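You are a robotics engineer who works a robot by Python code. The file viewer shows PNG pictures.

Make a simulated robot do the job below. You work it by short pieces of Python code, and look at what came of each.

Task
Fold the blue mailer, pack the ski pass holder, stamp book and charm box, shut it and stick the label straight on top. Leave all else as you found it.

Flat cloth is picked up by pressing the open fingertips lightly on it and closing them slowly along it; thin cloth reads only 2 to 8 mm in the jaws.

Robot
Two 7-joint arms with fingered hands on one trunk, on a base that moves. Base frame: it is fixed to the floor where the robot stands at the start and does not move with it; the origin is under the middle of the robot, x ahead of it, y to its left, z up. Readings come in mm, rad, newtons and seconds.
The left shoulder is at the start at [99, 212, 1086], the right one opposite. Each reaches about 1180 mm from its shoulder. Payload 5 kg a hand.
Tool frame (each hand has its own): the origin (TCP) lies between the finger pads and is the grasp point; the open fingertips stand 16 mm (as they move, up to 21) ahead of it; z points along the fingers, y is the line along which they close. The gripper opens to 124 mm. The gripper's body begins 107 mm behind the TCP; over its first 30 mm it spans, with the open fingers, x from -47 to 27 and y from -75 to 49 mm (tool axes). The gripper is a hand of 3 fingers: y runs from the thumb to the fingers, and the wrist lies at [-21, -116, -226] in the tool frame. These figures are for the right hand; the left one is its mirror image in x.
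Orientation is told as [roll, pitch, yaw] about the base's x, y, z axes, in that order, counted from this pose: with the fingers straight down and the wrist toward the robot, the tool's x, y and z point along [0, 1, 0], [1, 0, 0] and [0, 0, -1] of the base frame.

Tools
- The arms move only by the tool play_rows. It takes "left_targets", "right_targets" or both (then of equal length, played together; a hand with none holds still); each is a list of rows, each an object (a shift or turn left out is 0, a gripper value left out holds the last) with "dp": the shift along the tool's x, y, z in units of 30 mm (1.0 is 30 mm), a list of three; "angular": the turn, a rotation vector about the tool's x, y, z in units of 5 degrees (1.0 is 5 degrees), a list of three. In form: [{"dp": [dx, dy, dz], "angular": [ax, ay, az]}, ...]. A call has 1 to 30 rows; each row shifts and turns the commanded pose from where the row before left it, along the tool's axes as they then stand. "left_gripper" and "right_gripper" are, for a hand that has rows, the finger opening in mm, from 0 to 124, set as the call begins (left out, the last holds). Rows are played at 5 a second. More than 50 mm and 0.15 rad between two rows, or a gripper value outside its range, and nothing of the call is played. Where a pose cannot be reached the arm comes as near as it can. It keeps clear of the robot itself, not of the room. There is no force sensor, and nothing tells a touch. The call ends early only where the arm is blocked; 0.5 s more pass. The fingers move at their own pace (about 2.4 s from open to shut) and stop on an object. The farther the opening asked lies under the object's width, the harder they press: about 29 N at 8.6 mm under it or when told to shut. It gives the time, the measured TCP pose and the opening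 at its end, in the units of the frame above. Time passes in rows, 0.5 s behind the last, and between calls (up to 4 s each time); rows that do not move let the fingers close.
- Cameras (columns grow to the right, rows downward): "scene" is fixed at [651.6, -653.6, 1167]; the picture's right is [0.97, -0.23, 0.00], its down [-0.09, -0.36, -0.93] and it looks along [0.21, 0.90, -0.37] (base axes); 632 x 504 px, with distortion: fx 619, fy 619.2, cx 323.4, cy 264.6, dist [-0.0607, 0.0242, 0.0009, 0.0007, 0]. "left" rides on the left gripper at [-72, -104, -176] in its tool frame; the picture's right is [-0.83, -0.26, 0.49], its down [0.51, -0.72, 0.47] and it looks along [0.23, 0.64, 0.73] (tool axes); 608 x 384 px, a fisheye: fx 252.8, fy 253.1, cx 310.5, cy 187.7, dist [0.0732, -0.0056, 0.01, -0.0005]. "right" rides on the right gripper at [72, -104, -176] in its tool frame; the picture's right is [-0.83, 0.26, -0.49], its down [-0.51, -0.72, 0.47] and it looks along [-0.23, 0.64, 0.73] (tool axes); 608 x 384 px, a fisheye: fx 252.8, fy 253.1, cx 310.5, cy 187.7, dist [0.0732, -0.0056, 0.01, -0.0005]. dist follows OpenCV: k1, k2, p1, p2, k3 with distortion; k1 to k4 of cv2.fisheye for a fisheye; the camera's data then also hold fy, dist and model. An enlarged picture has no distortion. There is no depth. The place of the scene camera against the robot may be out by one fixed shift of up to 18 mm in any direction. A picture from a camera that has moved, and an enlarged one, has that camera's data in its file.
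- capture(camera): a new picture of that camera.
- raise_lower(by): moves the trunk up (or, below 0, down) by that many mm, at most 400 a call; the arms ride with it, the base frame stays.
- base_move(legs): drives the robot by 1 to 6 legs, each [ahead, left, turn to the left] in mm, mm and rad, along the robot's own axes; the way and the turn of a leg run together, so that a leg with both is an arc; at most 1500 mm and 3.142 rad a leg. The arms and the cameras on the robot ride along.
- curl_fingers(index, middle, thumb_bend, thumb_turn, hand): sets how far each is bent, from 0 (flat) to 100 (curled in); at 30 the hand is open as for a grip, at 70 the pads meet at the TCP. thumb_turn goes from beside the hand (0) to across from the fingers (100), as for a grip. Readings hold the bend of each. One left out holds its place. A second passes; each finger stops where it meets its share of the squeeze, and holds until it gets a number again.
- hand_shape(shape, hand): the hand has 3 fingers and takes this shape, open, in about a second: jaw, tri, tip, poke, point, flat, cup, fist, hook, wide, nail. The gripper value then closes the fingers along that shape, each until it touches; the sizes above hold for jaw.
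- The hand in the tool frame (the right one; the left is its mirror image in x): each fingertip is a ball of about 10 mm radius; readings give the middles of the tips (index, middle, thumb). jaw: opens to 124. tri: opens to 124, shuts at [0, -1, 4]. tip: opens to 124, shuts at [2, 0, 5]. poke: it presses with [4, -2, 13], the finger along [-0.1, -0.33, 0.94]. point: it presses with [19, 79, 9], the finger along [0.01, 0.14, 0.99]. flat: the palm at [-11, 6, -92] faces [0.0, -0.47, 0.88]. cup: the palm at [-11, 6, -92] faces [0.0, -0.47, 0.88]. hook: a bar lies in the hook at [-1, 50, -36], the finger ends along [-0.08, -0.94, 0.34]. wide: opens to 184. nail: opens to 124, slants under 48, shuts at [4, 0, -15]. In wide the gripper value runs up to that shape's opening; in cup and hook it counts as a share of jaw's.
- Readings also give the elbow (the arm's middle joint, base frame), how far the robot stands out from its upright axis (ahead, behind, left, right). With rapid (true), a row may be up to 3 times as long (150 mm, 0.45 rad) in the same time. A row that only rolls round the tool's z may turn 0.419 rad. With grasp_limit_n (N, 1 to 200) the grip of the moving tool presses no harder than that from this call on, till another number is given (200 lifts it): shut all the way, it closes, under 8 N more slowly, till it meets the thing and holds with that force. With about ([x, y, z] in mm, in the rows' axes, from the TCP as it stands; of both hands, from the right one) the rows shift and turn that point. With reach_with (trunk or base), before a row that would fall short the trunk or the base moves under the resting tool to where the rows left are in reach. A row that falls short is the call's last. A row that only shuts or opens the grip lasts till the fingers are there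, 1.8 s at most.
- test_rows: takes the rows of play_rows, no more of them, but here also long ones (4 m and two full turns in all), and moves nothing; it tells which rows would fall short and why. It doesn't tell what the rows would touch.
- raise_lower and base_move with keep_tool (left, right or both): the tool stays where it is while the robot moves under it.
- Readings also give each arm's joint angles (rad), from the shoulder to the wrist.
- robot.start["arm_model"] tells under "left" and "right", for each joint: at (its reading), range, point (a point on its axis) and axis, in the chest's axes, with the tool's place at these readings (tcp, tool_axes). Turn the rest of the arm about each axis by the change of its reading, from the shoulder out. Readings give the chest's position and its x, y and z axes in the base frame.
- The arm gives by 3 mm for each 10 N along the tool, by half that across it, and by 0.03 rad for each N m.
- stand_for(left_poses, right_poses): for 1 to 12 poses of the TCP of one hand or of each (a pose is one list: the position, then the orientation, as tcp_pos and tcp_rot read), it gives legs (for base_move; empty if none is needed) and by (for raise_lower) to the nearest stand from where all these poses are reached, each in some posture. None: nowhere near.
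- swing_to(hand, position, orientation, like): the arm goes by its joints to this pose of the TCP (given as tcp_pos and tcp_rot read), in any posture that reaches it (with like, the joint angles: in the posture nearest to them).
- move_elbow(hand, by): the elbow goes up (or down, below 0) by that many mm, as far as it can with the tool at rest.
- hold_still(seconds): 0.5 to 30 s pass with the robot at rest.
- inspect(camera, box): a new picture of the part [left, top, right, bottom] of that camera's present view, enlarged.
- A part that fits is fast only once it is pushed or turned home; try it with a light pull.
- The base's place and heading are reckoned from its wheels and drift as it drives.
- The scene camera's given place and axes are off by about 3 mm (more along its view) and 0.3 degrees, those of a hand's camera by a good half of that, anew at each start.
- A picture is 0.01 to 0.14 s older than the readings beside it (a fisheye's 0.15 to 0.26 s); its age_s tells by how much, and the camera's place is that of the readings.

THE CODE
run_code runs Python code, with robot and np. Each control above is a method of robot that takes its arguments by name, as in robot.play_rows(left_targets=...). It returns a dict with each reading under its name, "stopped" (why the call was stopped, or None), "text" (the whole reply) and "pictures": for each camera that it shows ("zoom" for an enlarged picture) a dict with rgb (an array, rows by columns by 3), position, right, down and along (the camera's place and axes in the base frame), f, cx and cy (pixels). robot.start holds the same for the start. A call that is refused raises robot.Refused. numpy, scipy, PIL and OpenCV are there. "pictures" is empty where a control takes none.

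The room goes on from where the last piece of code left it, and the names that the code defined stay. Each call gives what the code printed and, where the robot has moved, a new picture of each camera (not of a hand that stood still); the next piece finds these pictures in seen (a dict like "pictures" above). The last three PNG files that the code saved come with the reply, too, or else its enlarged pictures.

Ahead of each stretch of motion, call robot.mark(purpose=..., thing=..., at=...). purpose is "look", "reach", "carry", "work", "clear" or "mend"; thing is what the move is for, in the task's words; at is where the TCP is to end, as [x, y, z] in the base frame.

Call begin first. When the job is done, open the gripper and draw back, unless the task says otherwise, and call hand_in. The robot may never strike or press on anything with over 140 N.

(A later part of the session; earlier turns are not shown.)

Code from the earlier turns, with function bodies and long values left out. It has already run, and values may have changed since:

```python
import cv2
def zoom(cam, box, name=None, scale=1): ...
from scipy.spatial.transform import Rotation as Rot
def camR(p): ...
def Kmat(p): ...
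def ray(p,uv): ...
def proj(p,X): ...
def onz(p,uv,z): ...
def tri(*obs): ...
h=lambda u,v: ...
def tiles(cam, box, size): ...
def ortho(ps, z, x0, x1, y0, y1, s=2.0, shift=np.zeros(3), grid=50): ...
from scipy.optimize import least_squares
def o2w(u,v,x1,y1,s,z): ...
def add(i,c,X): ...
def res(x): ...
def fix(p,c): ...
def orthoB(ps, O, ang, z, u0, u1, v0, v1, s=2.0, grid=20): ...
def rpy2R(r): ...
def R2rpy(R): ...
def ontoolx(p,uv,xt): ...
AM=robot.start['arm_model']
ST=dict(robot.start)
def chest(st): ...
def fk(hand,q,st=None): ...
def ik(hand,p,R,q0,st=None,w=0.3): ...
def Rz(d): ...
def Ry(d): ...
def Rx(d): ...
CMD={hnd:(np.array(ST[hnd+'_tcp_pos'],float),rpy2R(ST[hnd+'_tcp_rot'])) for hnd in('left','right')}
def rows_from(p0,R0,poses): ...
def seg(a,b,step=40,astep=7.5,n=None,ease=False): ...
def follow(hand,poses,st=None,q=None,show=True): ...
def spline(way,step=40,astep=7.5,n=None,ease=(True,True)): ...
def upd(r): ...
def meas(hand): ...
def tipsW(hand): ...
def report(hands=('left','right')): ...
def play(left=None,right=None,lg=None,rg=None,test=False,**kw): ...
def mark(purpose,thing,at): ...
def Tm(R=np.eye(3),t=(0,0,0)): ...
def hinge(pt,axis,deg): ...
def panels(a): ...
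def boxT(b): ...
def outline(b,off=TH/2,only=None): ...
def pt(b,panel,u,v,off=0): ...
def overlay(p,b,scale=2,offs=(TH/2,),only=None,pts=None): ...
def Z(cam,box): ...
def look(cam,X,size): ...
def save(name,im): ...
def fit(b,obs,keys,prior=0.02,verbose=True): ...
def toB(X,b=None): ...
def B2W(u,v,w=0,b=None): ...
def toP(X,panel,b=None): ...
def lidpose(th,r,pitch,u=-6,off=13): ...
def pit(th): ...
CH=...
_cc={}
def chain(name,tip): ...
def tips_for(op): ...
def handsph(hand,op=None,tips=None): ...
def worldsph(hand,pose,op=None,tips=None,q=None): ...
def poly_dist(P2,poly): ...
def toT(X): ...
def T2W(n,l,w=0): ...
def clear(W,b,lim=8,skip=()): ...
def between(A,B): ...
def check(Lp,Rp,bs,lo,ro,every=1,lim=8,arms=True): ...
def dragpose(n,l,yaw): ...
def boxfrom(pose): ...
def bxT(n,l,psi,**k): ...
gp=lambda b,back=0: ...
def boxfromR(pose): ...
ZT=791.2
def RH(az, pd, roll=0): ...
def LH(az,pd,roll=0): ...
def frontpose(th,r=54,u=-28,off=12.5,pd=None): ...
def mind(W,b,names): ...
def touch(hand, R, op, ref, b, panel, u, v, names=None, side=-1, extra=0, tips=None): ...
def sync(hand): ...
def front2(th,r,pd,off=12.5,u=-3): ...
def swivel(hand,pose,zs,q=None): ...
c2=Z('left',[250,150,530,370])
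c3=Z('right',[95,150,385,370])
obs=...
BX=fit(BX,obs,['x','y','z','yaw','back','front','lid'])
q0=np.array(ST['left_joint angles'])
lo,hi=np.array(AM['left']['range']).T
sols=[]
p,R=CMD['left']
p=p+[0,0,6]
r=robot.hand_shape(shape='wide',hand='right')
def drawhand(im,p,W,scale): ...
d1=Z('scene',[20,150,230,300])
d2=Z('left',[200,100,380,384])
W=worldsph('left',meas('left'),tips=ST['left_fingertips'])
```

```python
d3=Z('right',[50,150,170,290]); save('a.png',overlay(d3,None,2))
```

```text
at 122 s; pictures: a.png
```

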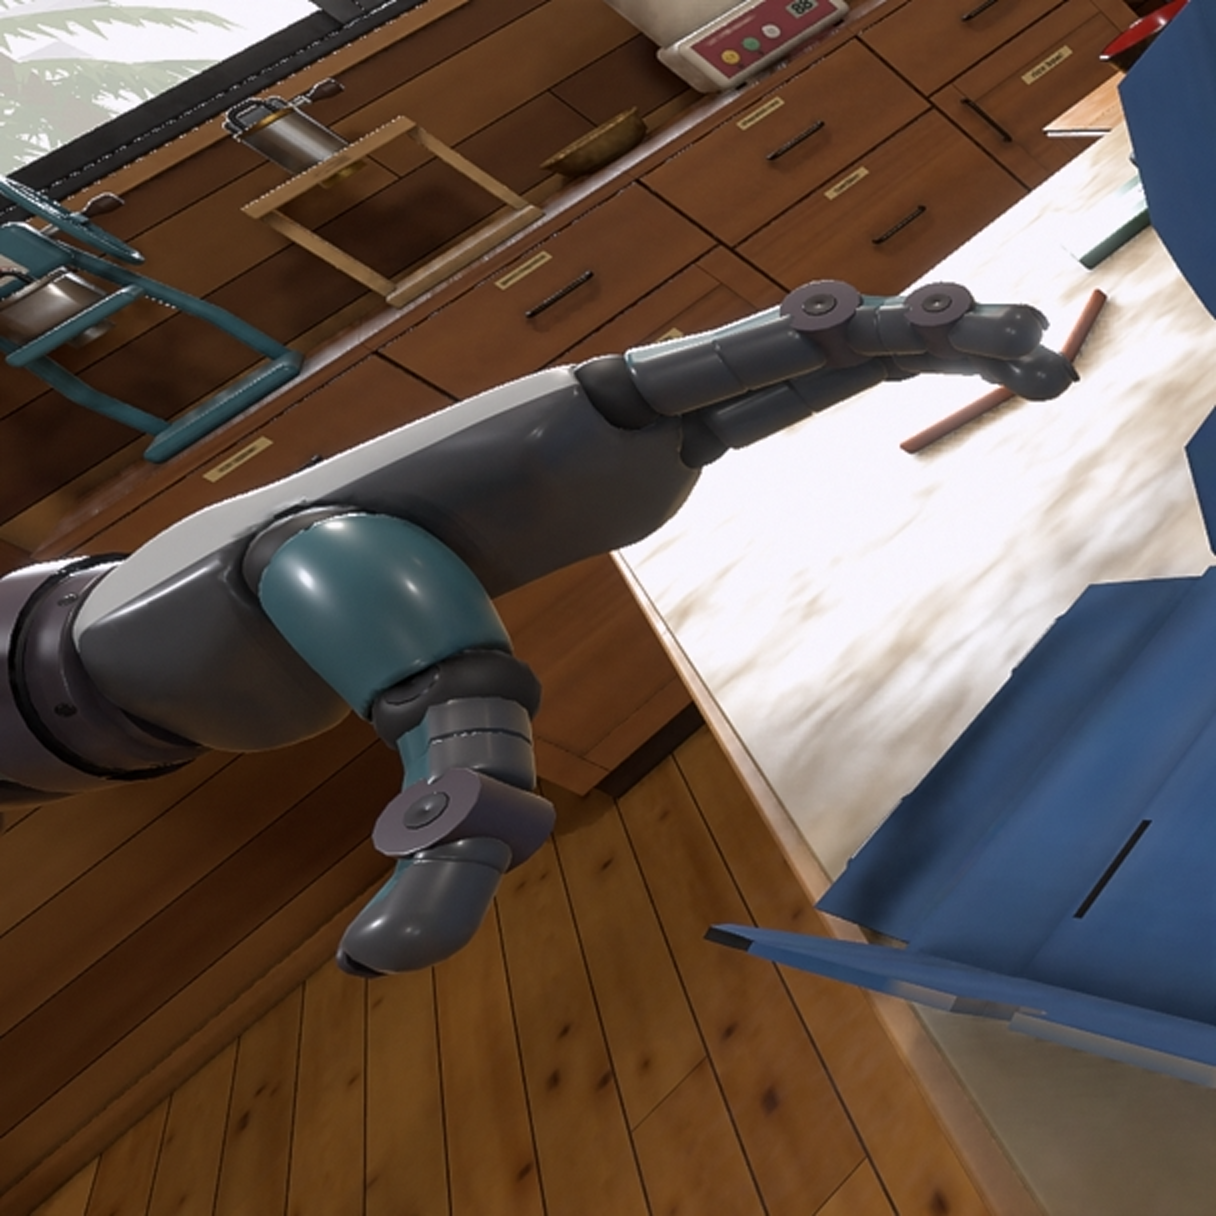

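```python
p,R=meas('left')
for n,a,b in[('iPIP',(992,356),(820,304)),('iDIP',(1093,431),(938,302)),('iMCP',(772,312),(612,392)),('tIP',(405,622),(428,809)),('itip',(1133,505),(1018,332)),('ttip',(322,720),(385,935))]:
    X,e=tri((d1,h(*a)),(d3,h(*b))); print(n,R.T@(X-p),e, 'on plane',[ (lambda o,d:o+d*(xt-o[0])/d[0])(R.T@(d1['position']-p),R.T@ray(d1,h(*a))[0]) for xt in(-12,-22)])
```

```text
iPIP [-20.2  84.5 -66.7] [0.4 0.4] on plane [array([-12. ,  89.3, -72.7]), array([-22.,  83., -65.])]
iDIP [-15.7 101.3 -40.3] [0.6 0.6] on plane [array([-12. , 103.1, -42.5]), array([-22. ,  96.6, -35.1])]
iMCP [-20.3  35.4 -92.5] [0.9 0.9] on plane [array([ -12. ,   40.9, -100.3]), array([-22. ,  35.3, -92.1])]
tIP [ -8.2 -78.6 -34.6] [0.3 0.3] on plane [array([-12. , -80.2, -31.5]), array([-22. , -84. , -24.4])]
itip [  4.7 111.6 -28.2] [0.5 0.5] on plane [array([-12. , 101.4, -17.1]), array([-22. ,  94.9, -10.1])]
ttip [  -9.5 -105.4  -13.8] [1.1 1.1] on plane [array([ -12. , -106.9,  -10.7]), array([ -22. , -110.3,   -3.9])]
at 122 s; pictures: none, as the robot has not moved
```

```python
CH['index']=(np.array([[38,-96],[64,-47.5],[71.5,-17],[71,4.]]),8.7); _cc.clear()
def tips_for(op):
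    y=op/2+10; z=np.interp(op,[0,124,150,184],[5,4,-3,-18.5])
    return np.array([[8.7,y-0.7,z],[-16,y,z+.5],[0,-y-.5,z-1.3]])
YW=BX['yaw']
def earpose(hand,u,v,w,op,pd=38,dyaw=0,roll=0):
    # (u,v,w): the point midway between thumb tip and index tip, in the box frame (u>0)
    T=tips_for(op); mid=(T[0]+T[2])/2
    if hand=='right': R=RH(YW-dyaw,pd,roll); return B2W(-u,v,w)-R@mid,R
    R=LH(YW-180+dyaw,pd,roll); return B2W(u,v,w)-R@(mid*[-1,1,1]),R
for v in(-14,-10,-6):
    for u in(160,153):
        pz=earpose('right',u,v,34,184); print(v,u,clear(worldsph('right',pz,184),BX,12))
def earangles(hand,pz,op,b):
    W=worldsph(hand,pz,op); s='R' if hand=='right' else 'L'; out=[]
    for e in('fe','be'):
        a=135
        while a>0:
            d=mind(W,dict(b,**{e+s:a}),[e+s])
            if d[0]<0: break
            a-=1
        out.append((a+1,d[1],np.round(d[2][:2]).tolist()))
    return out
for a in[(153,-11,36,160),(150,-11,38,135),(146,-10,42,104),(132,-11,46,84),(117,-11,49,66),(102,-12,51,54),(88,-12,52,54)]:
    print(a,earangles('right',earpose('right',*a,dyaw=3),a[3],BX))
```

```text
-14 160 {'feR:thumb': -9, 'beR:index': 6, 'mat:middle': 10}
-14 153 {'feR:thumb': -9, 'beR:index': 4, 'mat:middle': 10}
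-10 160 {'feR:thumb': -11, 'beR:index': 2, 'mat:middle': 10}
-10 153 {'feR:thumb': -12, 'beR:index': 0, 'beR:middle': 12, 'mat:middle': 10}
-6 160 {'feR:thumb': -9, 'beR:index': -2, 'beR:middle': 10, 'mat:middle': 10}
-6 153 {'feR:thumb': -10, 'beR:index': -3, 'beR:middle': 9, 'mat:middle': 10}
(153, -11, 36, 160) [(29, 'feR:thumb', [-168.0, 110.0]), (12, 'beR:index', [-159.0, -123.0])]
(150, -11, 38, 135) [(32, 'feR:thumb', [-171.0, 114.0]), (26, 'beR:index', [-157.0, -116.0])]
(146, -10, 42, 104) [(46, 'feR:thumb', [-151.0, 101.0]), (46, 'beR:index', [-151.0, -106.0])]
(132, -11, 46, 84) [(69, 'feR:thumb', [-148.0, 102.0]), (68, 'beR:index', [-146.0, -104.0])]
(117, -11, 49, 66) [(90, 'feR:thumb', [-150.0, 103.0]), (92, 'beR:index', [-148.0, -100.0])]
(102, -12, 51, 54) [(106, 'feR:thumb', [-156.0, 103.0]), (110, 'beR:index', [-152.0, -99.0])]
(88, -12, 52, 54) [(120, 'feR:thumb', [-159.0, 104.0]), (124, 'beR:index', [-156.0, -99.0])]
at 122 s; pictures: none, as the robot has not moved
```

```python
PD=29
keys=[(171,-11,33,184),(165,-11,34.5,174),(160,-11,35.5,163),(156,-11,36.5,153),(153,-11,37.5,142),(151,-11,38.5,132),(149,-11,40,121),(147,-10.5,41,111),(145,-10,42,102)]
for a in keys:
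    pz=earpose('right',*a,pd=PD,dyaw=2); print(a,earangles('right',pz,a[3],BX),{k:v for k,v in clear(worldsph('right',pz,a[3]),BX,6).items() if k[1]!='e'},toB(pz[0])[0])
Rp=spline([CMD['right'],earpose('right',200,-11,40,184,PD,2),earpose('right',*keys[0],pd=PD,dyaw=2)],step=14)
Lp=spline([CMD['left'],earpose('left',200,-11,40,184,PD,2),earpose('left',*keys[0],pd=PD,dyaw=2)],n=len(Rp))
check(Lp,Rp,BX,184,184,2,lim=6)
last=[(145,-10,42,102),(88,-12,52,54)]
play(Lp+[earpose('left',*a,pd=PD,dyaw=2) for a in last],Rp+[earpose('right',*a,pd=PD,dyaw=2) for a in last],test=True)
```

```text
(171, -11, 33, 184) [(8, 'feR:thumb', [-177.0, 103.0]), (1, 'beR:index', [-172.0, -125.0])] {} [-156.4  -12.1   21.3]
(165, -11, 34.5, 174) [(16, 'feR:thumb', [-178.0, 105.0]), (1, 'beR:index', [-166.0, -123.0])] {} [-154.4  -12.    25. ]
(160, -11, 35.5, 163) [(21, 'feR:thumb', [-176.0, 107.0]), (9, 'beR:index', [-160.0, -120.0])] {} [-153.8  -11.8   28.5]
(156, -11, 36.5, 153) [(24, 'feR:thumb', [-176.0, 109.0]), (15, 'beR:index', [-155.0, -118.0])] {} [-153.7  -11.7   31.7]
(153, -11, 37.5, 142) [(27, 'feR:thumb', [-167.0, 107.0]), (22, 'beR:index', [-152.0, -115.0])] {} [-153.8  -11.6   34.4]
(151, -11, 38.5, 132) [(30, 'feR:thumb', [-167.0, 108.0]), (28, 'beR:index', [-151.0, -113.0])] {} [-154.2  -11.5   36.7]
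(149, -11, 40, 121) [(36, 'feR:thumb', [-151.0, 101.0]), (35, 'beR:index', [-150.0, -111.0])] {} [-154.1  -11.4   39.2]
(147, -10.5, 41, 111) [(42, 'feR:thumb', [-151.0, 101.0]), (42, 'beR:index', [-150.0, -108.0])] {} [-152.1  -10.9   40.3]
(145, -10, 42, 102) [(46, 'feR:thumb', [-151.0, 101.0]), (48, 'beR:index', [-150.0, -106.0])] {} [-150.2  -10.4   41.3]
0 L {} R {} LR (408, 'index', 'index') 
2 L {} R {} LR (393, 'index', 'index') 
4 L {} R {} LR (347, 'thumb', 'thumb') 
6 L {'feL:thumb': -3} R {'feR:thumb': -3} LR (318, 'thumb', 'thumb') 
ql [0.45, 0.89, -0.48, 2.25, -0.01, -0.65, 2.06] [ 90.  573.5 896.9] qr [1.56, 0.85, -1.42, 1.38, 2.59, -0.72, -0.34] [ 376.3 -549.  1045.4]
every row is in reach
left fingertips at the last pose, as now bent (base frame): [[732.0, 157.0, 858.0], [727.0, 167.0, 836.0], [552.0, 60.0, 851.0]]
right fingertips at the last pose, as now bent (base frame): [[834.0, -37.0, 859.0], [837.0, -46.0, 837.0], [652.0, -130.0, 850.0]]
at 122 s; pictures: scene
```

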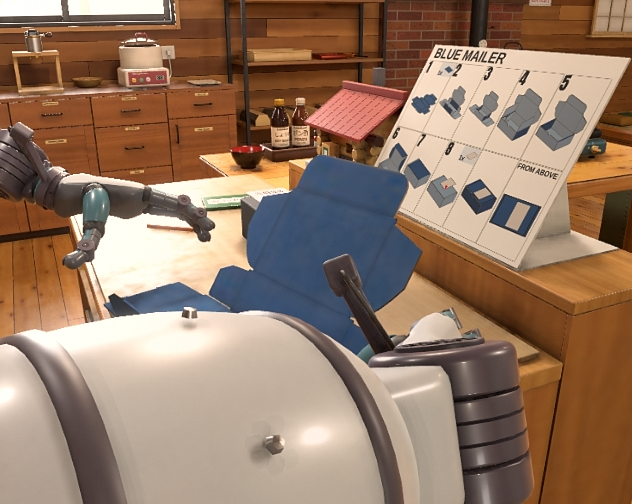

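```python
import inspect as _i
print(BX)
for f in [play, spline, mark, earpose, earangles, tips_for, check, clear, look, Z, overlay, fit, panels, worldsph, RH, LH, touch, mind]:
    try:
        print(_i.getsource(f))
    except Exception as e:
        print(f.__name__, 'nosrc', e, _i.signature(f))
```

```text
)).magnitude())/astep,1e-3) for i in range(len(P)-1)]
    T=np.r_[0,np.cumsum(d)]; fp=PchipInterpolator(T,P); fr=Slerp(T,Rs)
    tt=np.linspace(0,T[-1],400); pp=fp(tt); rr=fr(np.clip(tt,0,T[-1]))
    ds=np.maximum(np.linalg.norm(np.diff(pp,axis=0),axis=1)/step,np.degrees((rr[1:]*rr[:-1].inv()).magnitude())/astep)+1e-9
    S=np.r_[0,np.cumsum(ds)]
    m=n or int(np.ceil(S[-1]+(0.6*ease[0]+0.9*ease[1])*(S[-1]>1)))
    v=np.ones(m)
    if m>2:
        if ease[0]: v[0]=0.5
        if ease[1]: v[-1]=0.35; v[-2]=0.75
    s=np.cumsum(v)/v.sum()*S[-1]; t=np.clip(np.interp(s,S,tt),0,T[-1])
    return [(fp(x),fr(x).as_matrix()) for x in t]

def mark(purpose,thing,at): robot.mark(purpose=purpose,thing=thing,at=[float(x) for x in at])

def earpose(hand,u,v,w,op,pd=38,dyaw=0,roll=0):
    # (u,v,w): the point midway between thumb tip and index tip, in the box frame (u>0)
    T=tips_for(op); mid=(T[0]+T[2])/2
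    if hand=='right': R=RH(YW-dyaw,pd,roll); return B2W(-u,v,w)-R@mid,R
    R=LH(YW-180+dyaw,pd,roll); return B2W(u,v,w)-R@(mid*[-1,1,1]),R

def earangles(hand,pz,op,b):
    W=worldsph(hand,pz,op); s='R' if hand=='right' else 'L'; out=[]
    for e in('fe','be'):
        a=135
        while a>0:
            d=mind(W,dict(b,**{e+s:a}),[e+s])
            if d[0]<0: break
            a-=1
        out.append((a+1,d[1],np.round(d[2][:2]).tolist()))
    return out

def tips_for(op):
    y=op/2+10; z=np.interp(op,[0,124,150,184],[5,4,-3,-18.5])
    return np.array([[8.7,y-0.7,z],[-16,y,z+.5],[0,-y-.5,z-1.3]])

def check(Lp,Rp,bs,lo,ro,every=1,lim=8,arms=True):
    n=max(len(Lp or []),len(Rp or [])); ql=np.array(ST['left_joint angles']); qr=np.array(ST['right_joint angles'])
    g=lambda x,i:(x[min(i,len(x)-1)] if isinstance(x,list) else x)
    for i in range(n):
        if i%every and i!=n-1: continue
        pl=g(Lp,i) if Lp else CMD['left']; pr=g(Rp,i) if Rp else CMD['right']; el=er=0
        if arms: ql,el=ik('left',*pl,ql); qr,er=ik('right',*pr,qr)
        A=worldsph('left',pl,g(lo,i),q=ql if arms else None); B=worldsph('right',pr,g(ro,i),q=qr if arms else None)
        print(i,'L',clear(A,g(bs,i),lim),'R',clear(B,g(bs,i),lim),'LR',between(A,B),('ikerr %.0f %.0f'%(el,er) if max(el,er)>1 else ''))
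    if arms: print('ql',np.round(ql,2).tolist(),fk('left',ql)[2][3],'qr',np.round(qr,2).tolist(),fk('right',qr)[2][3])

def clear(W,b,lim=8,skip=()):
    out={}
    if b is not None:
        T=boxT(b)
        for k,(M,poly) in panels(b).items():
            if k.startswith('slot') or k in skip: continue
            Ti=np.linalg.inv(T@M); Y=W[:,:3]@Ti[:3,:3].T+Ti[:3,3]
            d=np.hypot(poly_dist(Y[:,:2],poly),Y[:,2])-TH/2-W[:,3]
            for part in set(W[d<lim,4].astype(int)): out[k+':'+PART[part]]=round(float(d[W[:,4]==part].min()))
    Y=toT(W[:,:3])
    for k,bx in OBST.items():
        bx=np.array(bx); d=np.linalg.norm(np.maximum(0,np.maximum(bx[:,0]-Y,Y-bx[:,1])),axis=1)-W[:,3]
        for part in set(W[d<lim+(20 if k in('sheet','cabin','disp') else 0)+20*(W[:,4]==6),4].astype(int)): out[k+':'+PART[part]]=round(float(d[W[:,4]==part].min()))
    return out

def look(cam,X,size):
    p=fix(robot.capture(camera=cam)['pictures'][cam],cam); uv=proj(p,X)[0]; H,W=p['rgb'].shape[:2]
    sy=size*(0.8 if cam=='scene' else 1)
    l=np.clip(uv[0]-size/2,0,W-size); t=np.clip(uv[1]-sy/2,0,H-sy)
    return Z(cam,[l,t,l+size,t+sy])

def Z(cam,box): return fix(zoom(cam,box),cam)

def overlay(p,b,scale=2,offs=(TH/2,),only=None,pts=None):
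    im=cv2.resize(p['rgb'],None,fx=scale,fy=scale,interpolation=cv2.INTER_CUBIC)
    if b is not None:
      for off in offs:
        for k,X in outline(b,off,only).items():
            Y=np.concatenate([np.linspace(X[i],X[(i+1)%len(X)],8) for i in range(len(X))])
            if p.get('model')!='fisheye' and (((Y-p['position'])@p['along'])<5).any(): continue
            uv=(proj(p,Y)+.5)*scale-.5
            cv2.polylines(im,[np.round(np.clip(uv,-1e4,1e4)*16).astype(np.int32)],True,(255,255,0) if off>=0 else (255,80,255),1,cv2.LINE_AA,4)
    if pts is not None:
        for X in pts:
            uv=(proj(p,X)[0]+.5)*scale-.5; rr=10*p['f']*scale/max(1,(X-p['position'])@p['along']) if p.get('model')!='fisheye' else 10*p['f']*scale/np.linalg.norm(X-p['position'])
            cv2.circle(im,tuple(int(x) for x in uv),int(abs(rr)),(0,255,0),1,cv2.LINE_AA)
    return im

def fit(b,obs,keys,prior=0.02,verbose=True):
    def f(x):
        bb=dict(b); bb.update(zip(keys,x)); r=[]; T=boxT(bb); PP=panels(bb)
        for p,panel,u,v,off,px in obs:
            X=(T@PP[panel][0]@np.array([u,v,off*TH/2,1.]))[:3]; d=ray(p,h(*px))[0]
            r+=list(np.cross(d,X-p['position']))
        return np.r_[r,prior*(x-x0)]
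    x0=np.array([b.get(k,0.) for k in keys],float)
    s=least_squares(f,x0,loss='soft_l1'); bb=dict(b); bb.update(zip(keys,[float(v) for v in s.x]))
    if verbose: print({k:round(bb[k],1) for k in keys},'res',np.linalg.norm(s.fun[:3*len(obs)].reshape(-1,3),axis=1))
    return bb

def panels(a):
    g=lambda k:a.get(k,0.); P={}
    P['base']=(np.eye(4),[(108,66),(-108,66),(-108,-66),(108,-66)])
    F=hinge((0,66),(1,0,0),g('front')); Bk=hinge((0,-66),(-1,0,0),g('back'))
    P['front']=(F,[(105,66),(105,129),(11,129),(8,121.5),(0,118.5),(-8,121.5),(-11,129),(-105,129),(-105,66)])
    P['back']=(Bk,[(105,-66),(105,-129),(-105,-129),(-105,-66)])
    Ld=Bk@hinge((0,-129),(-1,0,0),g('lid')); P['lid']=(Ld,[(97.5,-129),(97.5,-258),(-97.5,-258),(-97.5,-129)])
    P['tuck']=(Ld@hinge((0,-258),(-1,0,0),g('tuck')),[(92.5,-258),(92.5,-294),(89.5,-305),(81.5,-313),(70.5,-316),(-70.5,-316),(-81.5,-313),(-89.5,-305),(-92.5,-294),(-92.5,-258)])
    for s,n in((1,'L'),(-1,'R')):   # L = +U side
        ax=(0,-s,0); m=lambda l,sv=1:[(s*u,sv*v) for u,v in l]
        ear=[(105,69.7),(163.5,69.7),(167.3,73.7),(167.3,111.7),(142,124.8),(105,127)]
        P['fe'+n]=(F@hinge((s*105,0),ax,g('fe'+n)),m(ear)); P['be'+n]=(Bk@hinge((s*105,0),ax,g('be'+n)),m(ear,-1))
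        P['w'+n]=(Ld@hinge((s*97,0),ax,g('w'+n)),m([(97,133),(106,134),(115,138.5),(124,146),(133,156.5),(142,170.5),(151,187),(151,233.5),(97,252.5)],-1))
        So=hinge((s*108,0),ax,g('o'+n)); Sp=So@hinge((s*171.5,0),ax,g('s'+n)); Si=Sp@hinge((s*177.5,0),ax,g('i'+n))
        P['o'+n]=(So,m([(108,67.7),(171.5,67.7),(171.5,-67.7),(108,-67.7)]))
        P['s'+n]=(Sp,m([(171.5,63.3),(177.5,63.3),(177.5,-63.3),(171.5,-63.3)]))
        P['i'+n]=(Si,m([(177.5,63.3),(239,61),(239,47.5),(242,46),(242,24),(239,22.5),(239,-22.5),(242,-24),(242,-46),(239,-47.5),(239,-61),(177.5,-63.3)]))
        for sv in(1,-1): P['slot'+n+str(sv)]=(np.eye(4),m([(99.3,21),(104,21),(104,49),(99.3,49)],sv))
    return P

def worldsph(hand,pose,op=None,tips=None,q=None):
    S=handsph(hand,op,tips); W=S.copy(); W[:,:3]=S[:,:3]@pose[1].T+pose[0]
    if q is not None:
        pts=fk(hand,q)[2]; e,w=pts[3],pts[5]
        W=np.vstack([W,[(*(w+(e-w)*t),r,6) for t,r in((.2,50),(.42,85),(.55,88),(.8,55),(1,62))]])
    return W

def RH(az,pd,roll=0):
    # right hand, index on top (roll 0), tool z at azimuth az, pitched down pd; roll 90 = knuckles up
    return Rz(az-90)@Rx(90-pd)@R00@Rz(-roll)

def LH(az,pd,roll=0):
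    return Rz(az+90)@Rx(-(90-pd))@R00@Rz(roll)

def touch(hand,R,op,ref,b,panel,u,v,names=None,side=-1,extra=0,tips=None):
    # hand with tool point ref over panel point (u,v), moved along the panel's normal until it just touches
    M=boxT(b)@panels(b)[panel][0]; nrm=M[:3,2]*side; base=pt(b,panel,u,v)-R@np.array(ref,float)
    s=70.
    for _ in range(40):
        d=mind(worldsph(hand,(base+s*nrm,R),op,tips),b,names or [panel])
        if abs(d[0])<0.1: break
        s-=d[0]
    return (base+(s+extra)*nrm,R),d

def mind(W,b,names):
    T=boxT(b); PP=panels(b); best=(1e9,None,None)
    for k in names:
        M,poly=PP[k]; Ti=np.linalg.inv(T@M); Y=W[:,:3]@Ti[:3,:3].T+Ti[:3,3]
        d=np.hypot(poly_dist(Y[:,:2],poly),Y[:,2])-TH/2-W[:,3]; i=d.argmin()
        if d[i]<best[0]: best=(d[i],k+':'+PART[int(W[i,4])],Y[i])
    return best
at 122 s; pictures: none, as the robot has not moved
```

```python
print(BX)
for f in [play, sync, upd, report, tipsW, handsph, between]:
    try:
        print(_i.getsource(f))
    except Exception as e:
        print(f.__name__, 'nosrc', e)
for c in ['scene','left','right']:
    p=fix(robot.capture(camera=c)['pictures'][c],c)
    save('cur_'+c,overlay(p,BX,2))
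```

```text
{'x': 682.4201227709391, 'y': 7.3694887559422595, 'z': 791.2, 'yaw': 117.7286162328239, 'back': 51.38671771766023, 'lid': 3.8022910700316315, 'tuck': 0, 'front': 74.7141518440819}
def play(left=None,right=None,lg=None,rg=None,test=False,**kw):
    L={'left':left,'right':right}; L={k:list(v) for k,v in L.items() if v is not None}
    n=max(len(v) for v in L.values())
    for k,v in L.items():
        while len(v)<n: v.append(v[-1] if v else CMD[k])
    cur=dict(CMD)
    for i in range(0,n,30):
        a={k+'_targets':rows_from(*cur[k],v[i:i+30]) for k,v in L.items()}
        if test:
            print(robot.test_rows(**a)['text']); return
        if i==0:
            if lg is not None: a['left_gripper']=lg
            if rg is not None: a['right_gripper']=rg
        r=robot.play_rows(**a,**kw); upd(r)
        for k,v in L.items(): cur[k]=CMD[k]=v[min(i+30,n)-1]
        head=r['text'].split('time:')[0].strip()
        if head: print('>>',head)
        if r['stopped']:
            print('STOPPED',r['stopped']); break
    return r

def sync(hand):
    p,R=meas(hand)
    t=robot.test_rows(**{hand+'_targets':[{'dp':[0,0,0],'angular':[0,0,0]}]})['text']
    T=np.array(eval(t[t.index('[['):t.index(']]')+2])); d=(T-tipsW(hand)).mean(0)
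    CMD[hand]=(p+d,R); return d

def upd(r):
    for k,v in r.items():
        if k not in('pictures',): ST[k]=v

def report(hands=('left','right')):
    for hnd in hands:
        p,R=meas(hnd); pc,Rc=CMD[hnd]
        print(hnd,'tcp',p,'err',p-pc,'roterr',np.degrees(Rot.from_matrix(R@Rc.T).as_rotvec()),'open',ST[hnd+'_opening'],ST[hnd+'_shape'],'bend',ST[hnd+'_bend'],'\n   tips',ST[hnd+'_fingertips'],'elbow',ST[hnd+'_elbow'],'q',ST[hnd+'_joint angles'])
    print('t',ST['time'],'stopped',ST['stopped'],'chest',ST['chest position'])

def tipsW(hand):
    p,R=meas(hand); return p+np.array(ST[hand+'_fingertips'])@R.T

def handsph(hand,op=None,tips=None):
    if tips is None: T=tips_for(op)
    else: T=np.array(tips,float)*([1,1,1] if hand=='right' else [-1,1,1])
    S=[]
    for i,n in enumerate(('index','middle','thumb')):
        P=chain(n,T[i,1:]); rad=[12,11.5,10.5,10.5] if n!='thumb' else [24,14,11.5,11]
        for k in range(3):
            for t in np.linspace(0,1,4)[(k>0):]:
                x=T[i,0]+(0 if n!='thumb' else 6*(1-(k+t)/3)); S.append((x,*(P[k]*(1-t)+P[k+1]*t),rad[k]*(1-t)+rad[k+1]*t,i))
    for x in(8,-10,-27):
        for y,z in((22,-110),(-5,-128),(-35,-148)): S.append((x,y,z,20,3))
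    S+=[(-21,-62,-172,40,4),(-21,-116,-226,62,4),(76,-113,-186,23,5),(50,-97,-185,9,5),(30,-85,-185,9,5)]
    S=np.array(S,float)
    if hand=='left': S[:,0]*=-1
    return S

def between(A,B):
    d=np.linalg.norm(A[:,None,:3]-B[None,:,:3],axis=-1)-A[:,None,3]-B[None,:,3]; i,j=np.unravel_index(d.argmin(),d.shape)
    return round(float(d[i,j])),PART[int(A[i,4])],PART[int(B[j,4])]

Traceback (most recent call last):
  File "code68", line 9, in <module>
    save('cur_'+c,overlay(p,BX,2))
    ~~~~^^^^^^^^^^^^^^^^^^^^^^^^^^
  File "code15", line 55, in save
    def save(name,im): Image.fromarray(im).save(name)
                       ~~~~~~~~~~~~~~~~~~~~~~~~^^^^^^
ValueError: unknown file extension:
at 122 s; pictures: none, as the robot has not moved
```

```python
for c in ['scene','left','right']:
    p=fix(robot.capture(camera=c)['pictures'][c],c)
    save('cur_'+c+'.png',overlay(p,BX,2))
print(len(Lp),len(Rp)); print(Lp[-1][0],Rp[-1][0]); report()
```

```text
7 7
[620.4 151.4 811.1] [ 765.9 -125.4  811.1]
left tcp [587.8 194.9 859. ] err [-0.6  2.2 -0.2] roterr [ 0.  -0.1 -0.2] open 183.5 wide bend [14.0, 16.0, 0.0, 100.0] 
   tips [[-9.1, 100.7, -18.5], [16.0, 101.8, -18.1], [0.1, -102.6, -19.9]] elbow [84.9, 630.8, 976.9] q [0.401, 1.096, -0.374, 2.381, 0.162, -0.714, 2.03]
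right tcp [ 779.5 -172.3  852.7] err [-0.1 -2.4 -0.5] roterr [ 0.1 -0.2  0. ] open 182.9 wide bend [15.0, 17.0, 0.0, 100.0] 
   tips [[9.5, 100.9, -18.3], [-16.5, 99.8, -16.2], [-0.9, -103.2, -18.9]] elbow [371.8, -566.1, 1071.6] q [1.632, 0.899, -1.395, 1.368, 2.47, -0.82, -0.276]
t 122.0 stopped None chest [60.2, -0.5, 1221.0]
at 122 s; pictures: cur_scene.png, cur_left.png, cur_right.png
```

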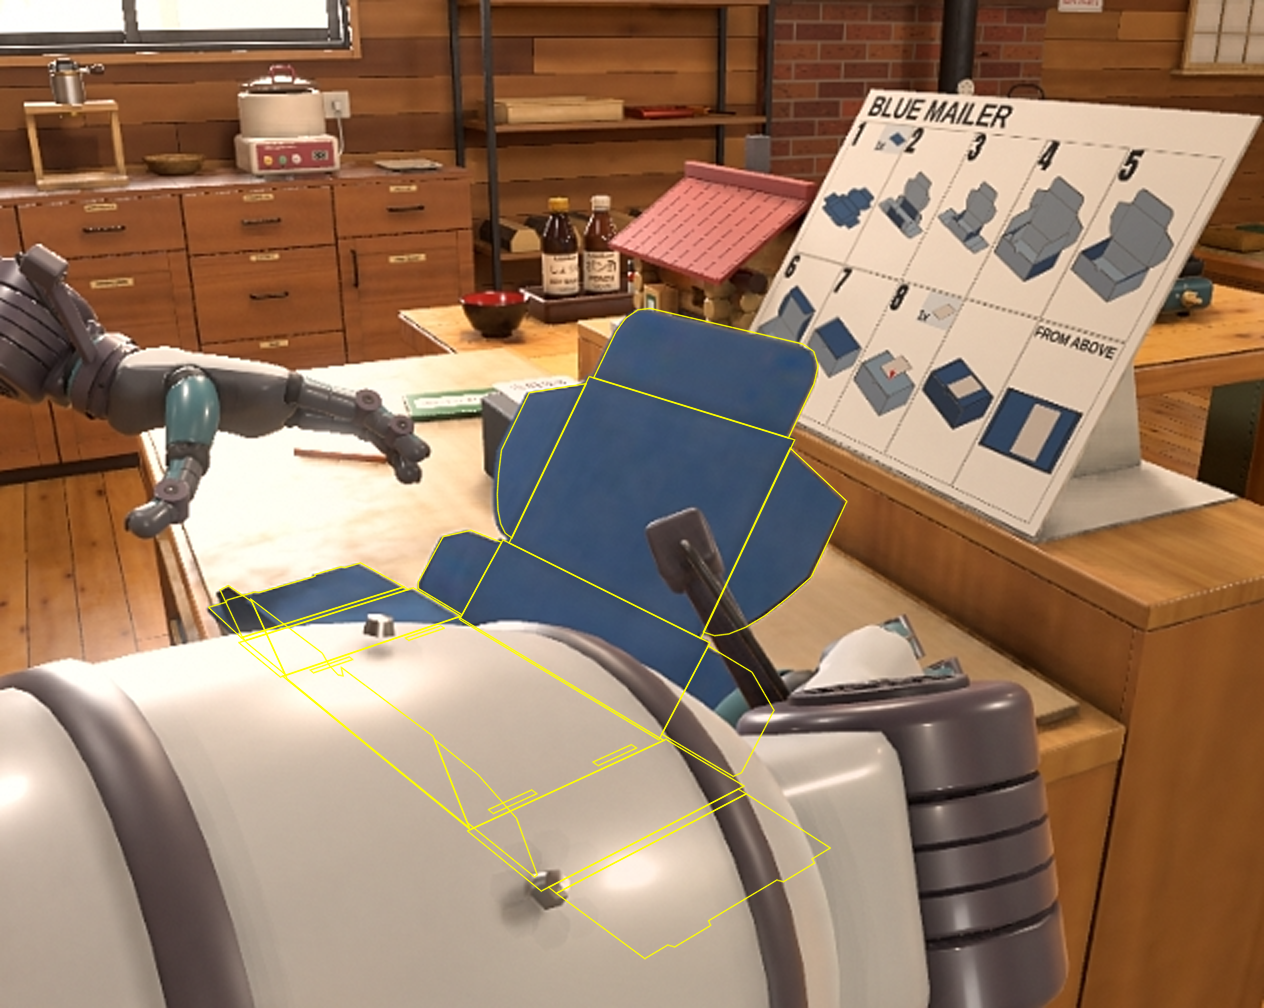

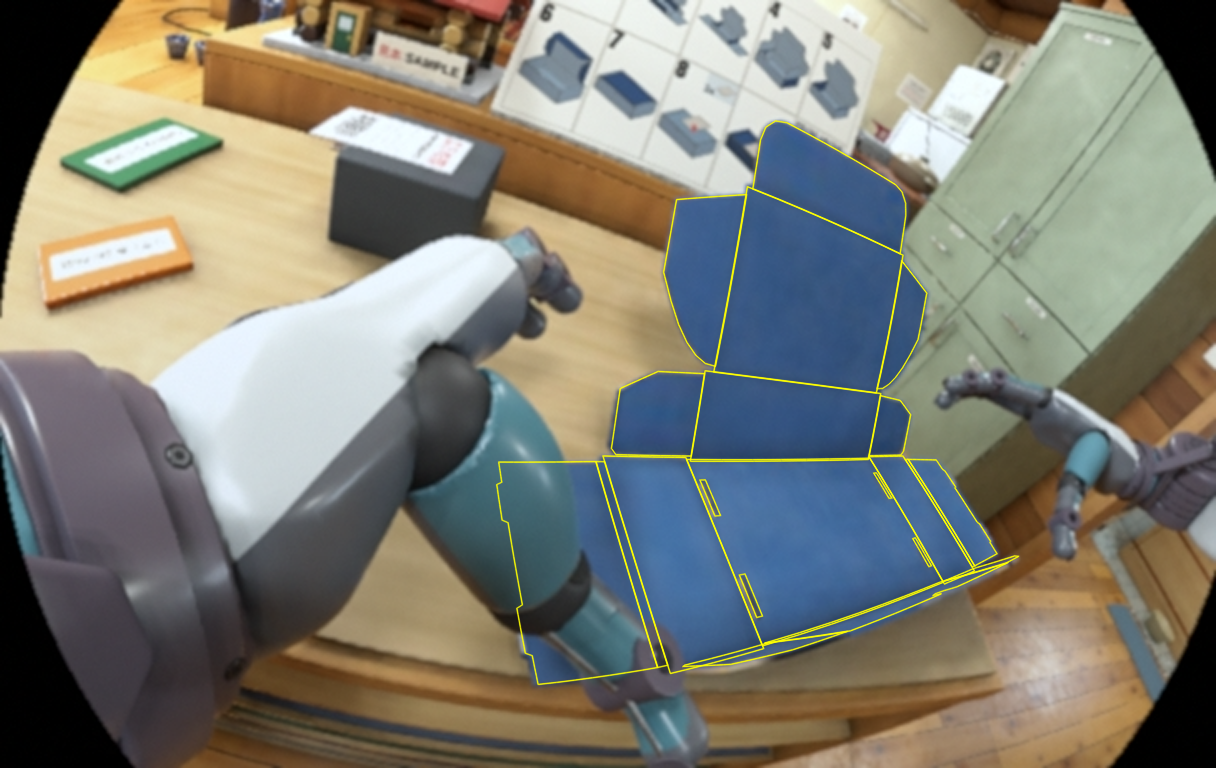

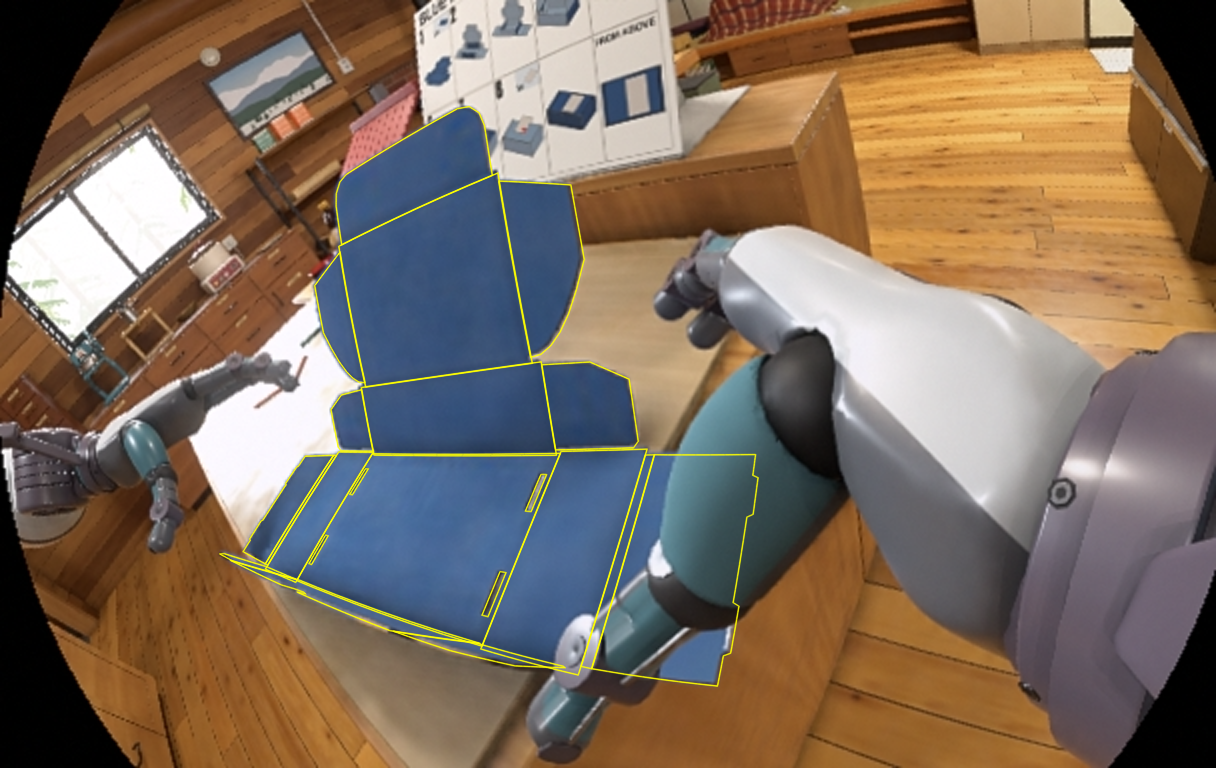

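```python
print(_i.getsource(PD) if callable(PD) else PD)
check(Lp,Rp,BX,184,184)
print(keys)
for (u,v,w,op) in keys+[(132,-11,46,84),(117,-11,49,66),(102,-12,51,54),(88,-12,52,54)]:
    pz=earpose('right',u,v,w,op,pd=PD(w-4),dyaw=2)
    print((u,v,w,op),'pd',round(PD(w-4),1),earangles('right',pz,op,BX), clear(worldsph('right',pz,op),BX,4,skip=('feR','beR')))
```

```text
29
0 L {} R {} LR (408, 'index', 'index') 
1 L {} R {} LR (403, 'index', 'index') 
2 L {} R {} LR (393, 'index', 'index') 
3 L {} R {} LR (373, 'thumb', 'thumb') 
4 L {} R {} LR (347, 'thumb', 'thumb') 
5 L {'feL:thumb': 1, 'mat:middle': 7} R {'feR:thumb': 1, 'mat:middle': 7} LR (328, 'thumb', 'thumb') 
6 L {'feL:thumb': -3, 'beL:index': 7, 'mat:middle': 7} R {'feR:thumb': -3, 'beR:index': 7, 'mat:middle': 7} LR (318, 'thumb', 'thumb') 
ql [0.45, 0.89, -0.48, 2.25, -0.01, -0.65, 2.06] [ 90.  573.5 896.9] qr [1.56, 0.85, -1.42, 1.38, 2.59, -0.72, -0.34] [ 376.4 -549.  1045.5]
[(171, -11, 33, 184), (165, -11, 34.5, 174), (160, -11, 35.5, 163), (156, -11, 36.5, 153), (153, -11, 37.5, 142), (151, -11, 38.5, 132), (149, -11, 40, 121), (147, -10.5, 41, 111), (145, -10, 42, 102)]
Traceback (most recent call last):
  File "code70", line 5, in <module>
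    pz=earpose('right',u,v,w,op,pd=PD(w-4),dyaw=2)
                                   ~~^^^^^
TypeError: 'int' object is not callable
at 122 s; pictures: none, as the robot has not moved
```

```python
for (u,v,w,op) in keys+[(132,-11,46,84),(117,-11,49,66),(102,-12,51,54),(88,-12,52,54)]:
    pz=earpose('right',u,v,w,op,pd=PD,dyaw=2)
    print((u,v,w,op),earangles('right',pz,op,BX), clear(worldsph('right',pz,op),BX,4,skip=('feR','beR')))
print(np.round(toB(worldsph('right',Rp[-1],184)[[9,19,29],:3]),1))
```

```text
(171, -11, 33, 184) [(8, 'feR:thumb', [-177.0, 103.0]), (1, 'beR:index', [-172.0, -125.0])] {}
(165, -11, 34.5, 174) [(16, 'feR:thumb', [-178.0, 105.0]), (1, 'beR:index', [-166.0, -123.0])] {}
(160, -11, 35.5, 163) [(21, 'feR:thumb', [-176.0, 107.0]), (9, 'beR:index', [-160.0, -120.0])] {}
(156, -11, 36.5, 153) [(24, 'feR:thumb', [-176.0, 109.0]), (15, 'beR:index', [-155.0, -118.0])] {}
(153, -11, 37.5, 142) [(27, 'feR:thumb', [-167.0, 107.0]), (22, 'beR:index', [-152.0, -115.0])] {}
(151, -11, 38.5, 132) [(30, 'feR:thumb', [-167.0, 108.0]), (28, 'beR:index', [-151.0, -113.0])] {}
(149, -11, 40, 121) [(36, 'feR:thumb', [-151.0, 101.0]), (35, 'beR:index', [-150.0, -111.0])] {}
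(147, -10.5, 41, 111) [(42, 'feR:thumb', [-151.0, 101.0]), (42, 'beR:index', [-150.0, -108.0])] {}
(145, -10, 42, 102) [(46, 'feR:thumb', [-151.0, 101.0]), (48, 'beR:index', [-150.0, -106.0])] {}
(132, -11, 46, 84) [(68, 'feR:thumb', [-149.0, 102.0]), (69, 'beR:index', [-146.0, -104.0])] {}
(117, -11, 49, 66) [(90, 'feR:thumb', [-150.0, 102.0]), (92, 'beR:index', [-148.0, -101.0])] {}
(102, -12, 51, 54) [(106, 'feR:thumb', [-156.0, 102.0]), (110, 'beR:index', [-152.0, -99.0])] {}
(88, -12, 52, 54) [(120, 'feR:thumb', [-159.0, 103.0]), (124, 'beR:index', [-156.0, -100.0])] {}
[[-171.9 -112.9   37.9]
 [-183.4 -113.2   16. ]
 [-170.1   90.9   30.9]]
at 122 s; pictures: none, as the robot has not moved
```

```python
mark('reach','blue mailer ears',Rp[-1][0])
r=play(Lp,Rp)
report()
Lk=[earpose('left',u,v,w,op,pd=PD,dyaw=2) for (u,v,w,op) in keys[1:]]
Rk=[earpose('right',u,v,w,op,pd=PD,dyaw=2) for (u,v,w,op) in keys[1:]]
for c in ['left','right']:
    p=fix(robot.capture(camera=c)['pictures'][c],c)
    save('cur_'+c+'.png',overlay(p,BX,2,pts=list(tipsW(c))))
```

```text
left tcp [620.2 152.2 810.9] err [-0.2  0.8 -0.2] roterr [-0.  -0.  -0.1] open 183.5 wide bend [14.0, 16.0, 0.0, 100.0] 
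   tips [[-9.1, 100.7, -18.5], [16.0, 101.8, -18.1], [0.1, -102.6, -19.9]] elbow [85.1, 567.5, 889.1] q [0.428, 0.869, -0.445, 2.248, 0.016, -0.641, 2.014]
right tcp [ 767.7 -125.8  812.7] err [ 1.8 -0.4  1.6] roterr [-0.2 -0.1  0.2] open 183.6 wide bend [14.0, 16.0, 0.0, 100.0] 
   tips [[8.9, 100.8, -19.0], [-15.9, 102.1, -17.8], [-0.3, -103.4, -19.8]] elbow [364.4, -544.1, 1014.8] q [1.452, 0.834, -1.241, 1.372, 2.424, -0.775, -0.246]
t 123.9 stopped None chest [60.1, -0.4, 1221.4]
at 124 s; pictures: scene, right, left, cur_left.png, cur_right.png
```

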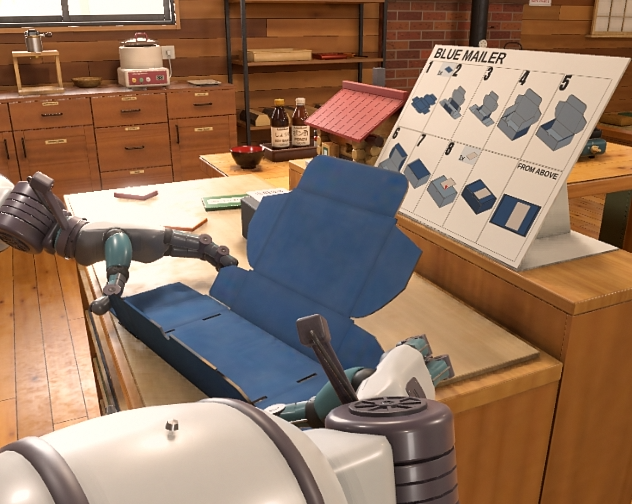

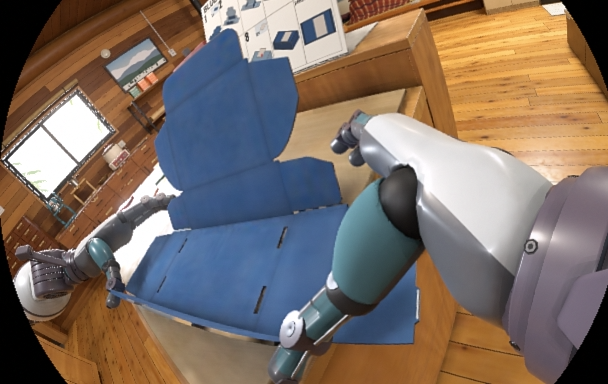

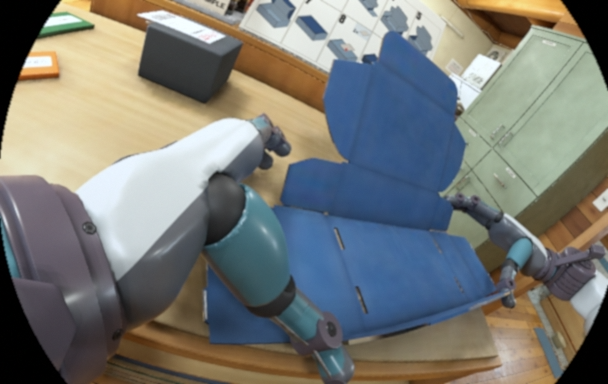

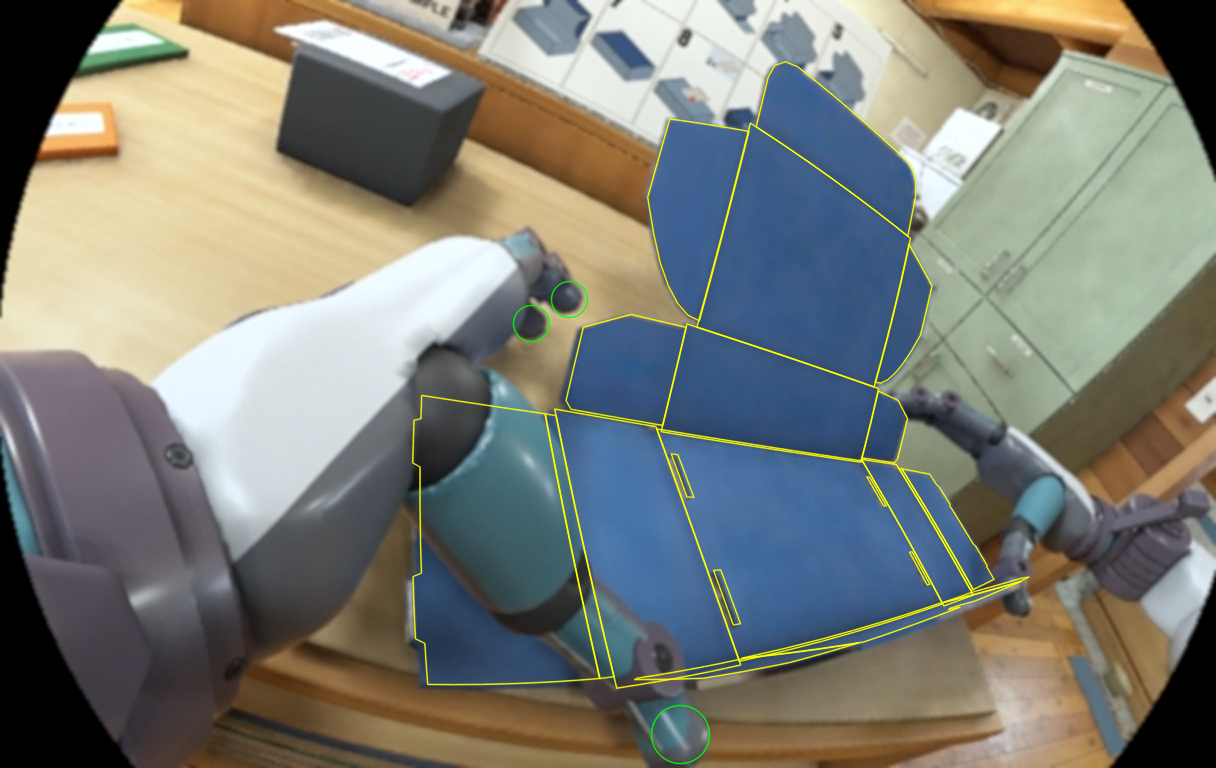

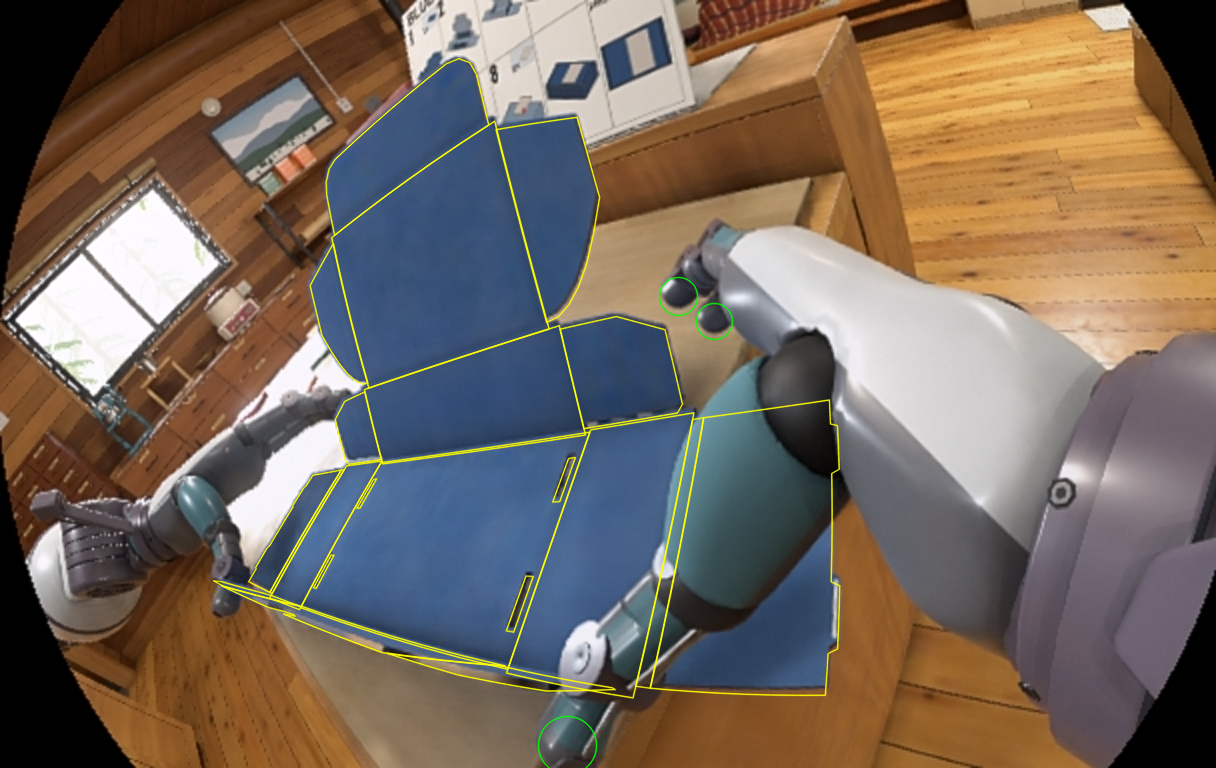

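```python
mark('work','blue mailer ears',Rk[-1][0])
r=play(Lk,Rk,lg=102,rg=102)
report()
bt=dict(BX,feL=46,feR=46,beL=48,beR=48)
for c in ['left','right']:
    p=fix(robot.capture(camera=c)['pictures'][c],c)
    save('cur_'+c+'.png',overlay(p,bt,2,pts=list(tipsW(c))))
```

```text
left tcp [620.8 145.9 830.5] err [-1.   0.7 -0.6] roterr [-0. -0. -0.] open 89.3 wide bend [38.0, 47.0, 41.0, 99.0] 
   tips [[-7.9, 58.7, 6.1], [15.1, 43.9, 4.9], [0.1, -53.1, 4.4]] elbow [91.9, 567.3, 889.0] q [0.459, 0.869, -0.449, 2.279, 0.044, -0.691, 2.002]
right tcp [ 761.  -121.3  831.5] err [-0.5 -0.6  0.4] roterr [-0.3 -0.2  0.1] open 140.9 wide bend [27.0, 33.0, 4.0, 100.0] 
   tips [[8.2, 80.9, -3.1], [-16.4, 67.2, 5.4], [0.0, -80.5, -4.1]] elbow [362.7, -551.2, 1026.1] q [1.468, 0.855, -1.241, 1.424, 2.403, -0.757, -0.195]
t 126.1 stopped None chest [60.1, -0.5, 1221.4]
at 127 s; pictures: scene, right, left, cur_left.png, cur_right.png
```

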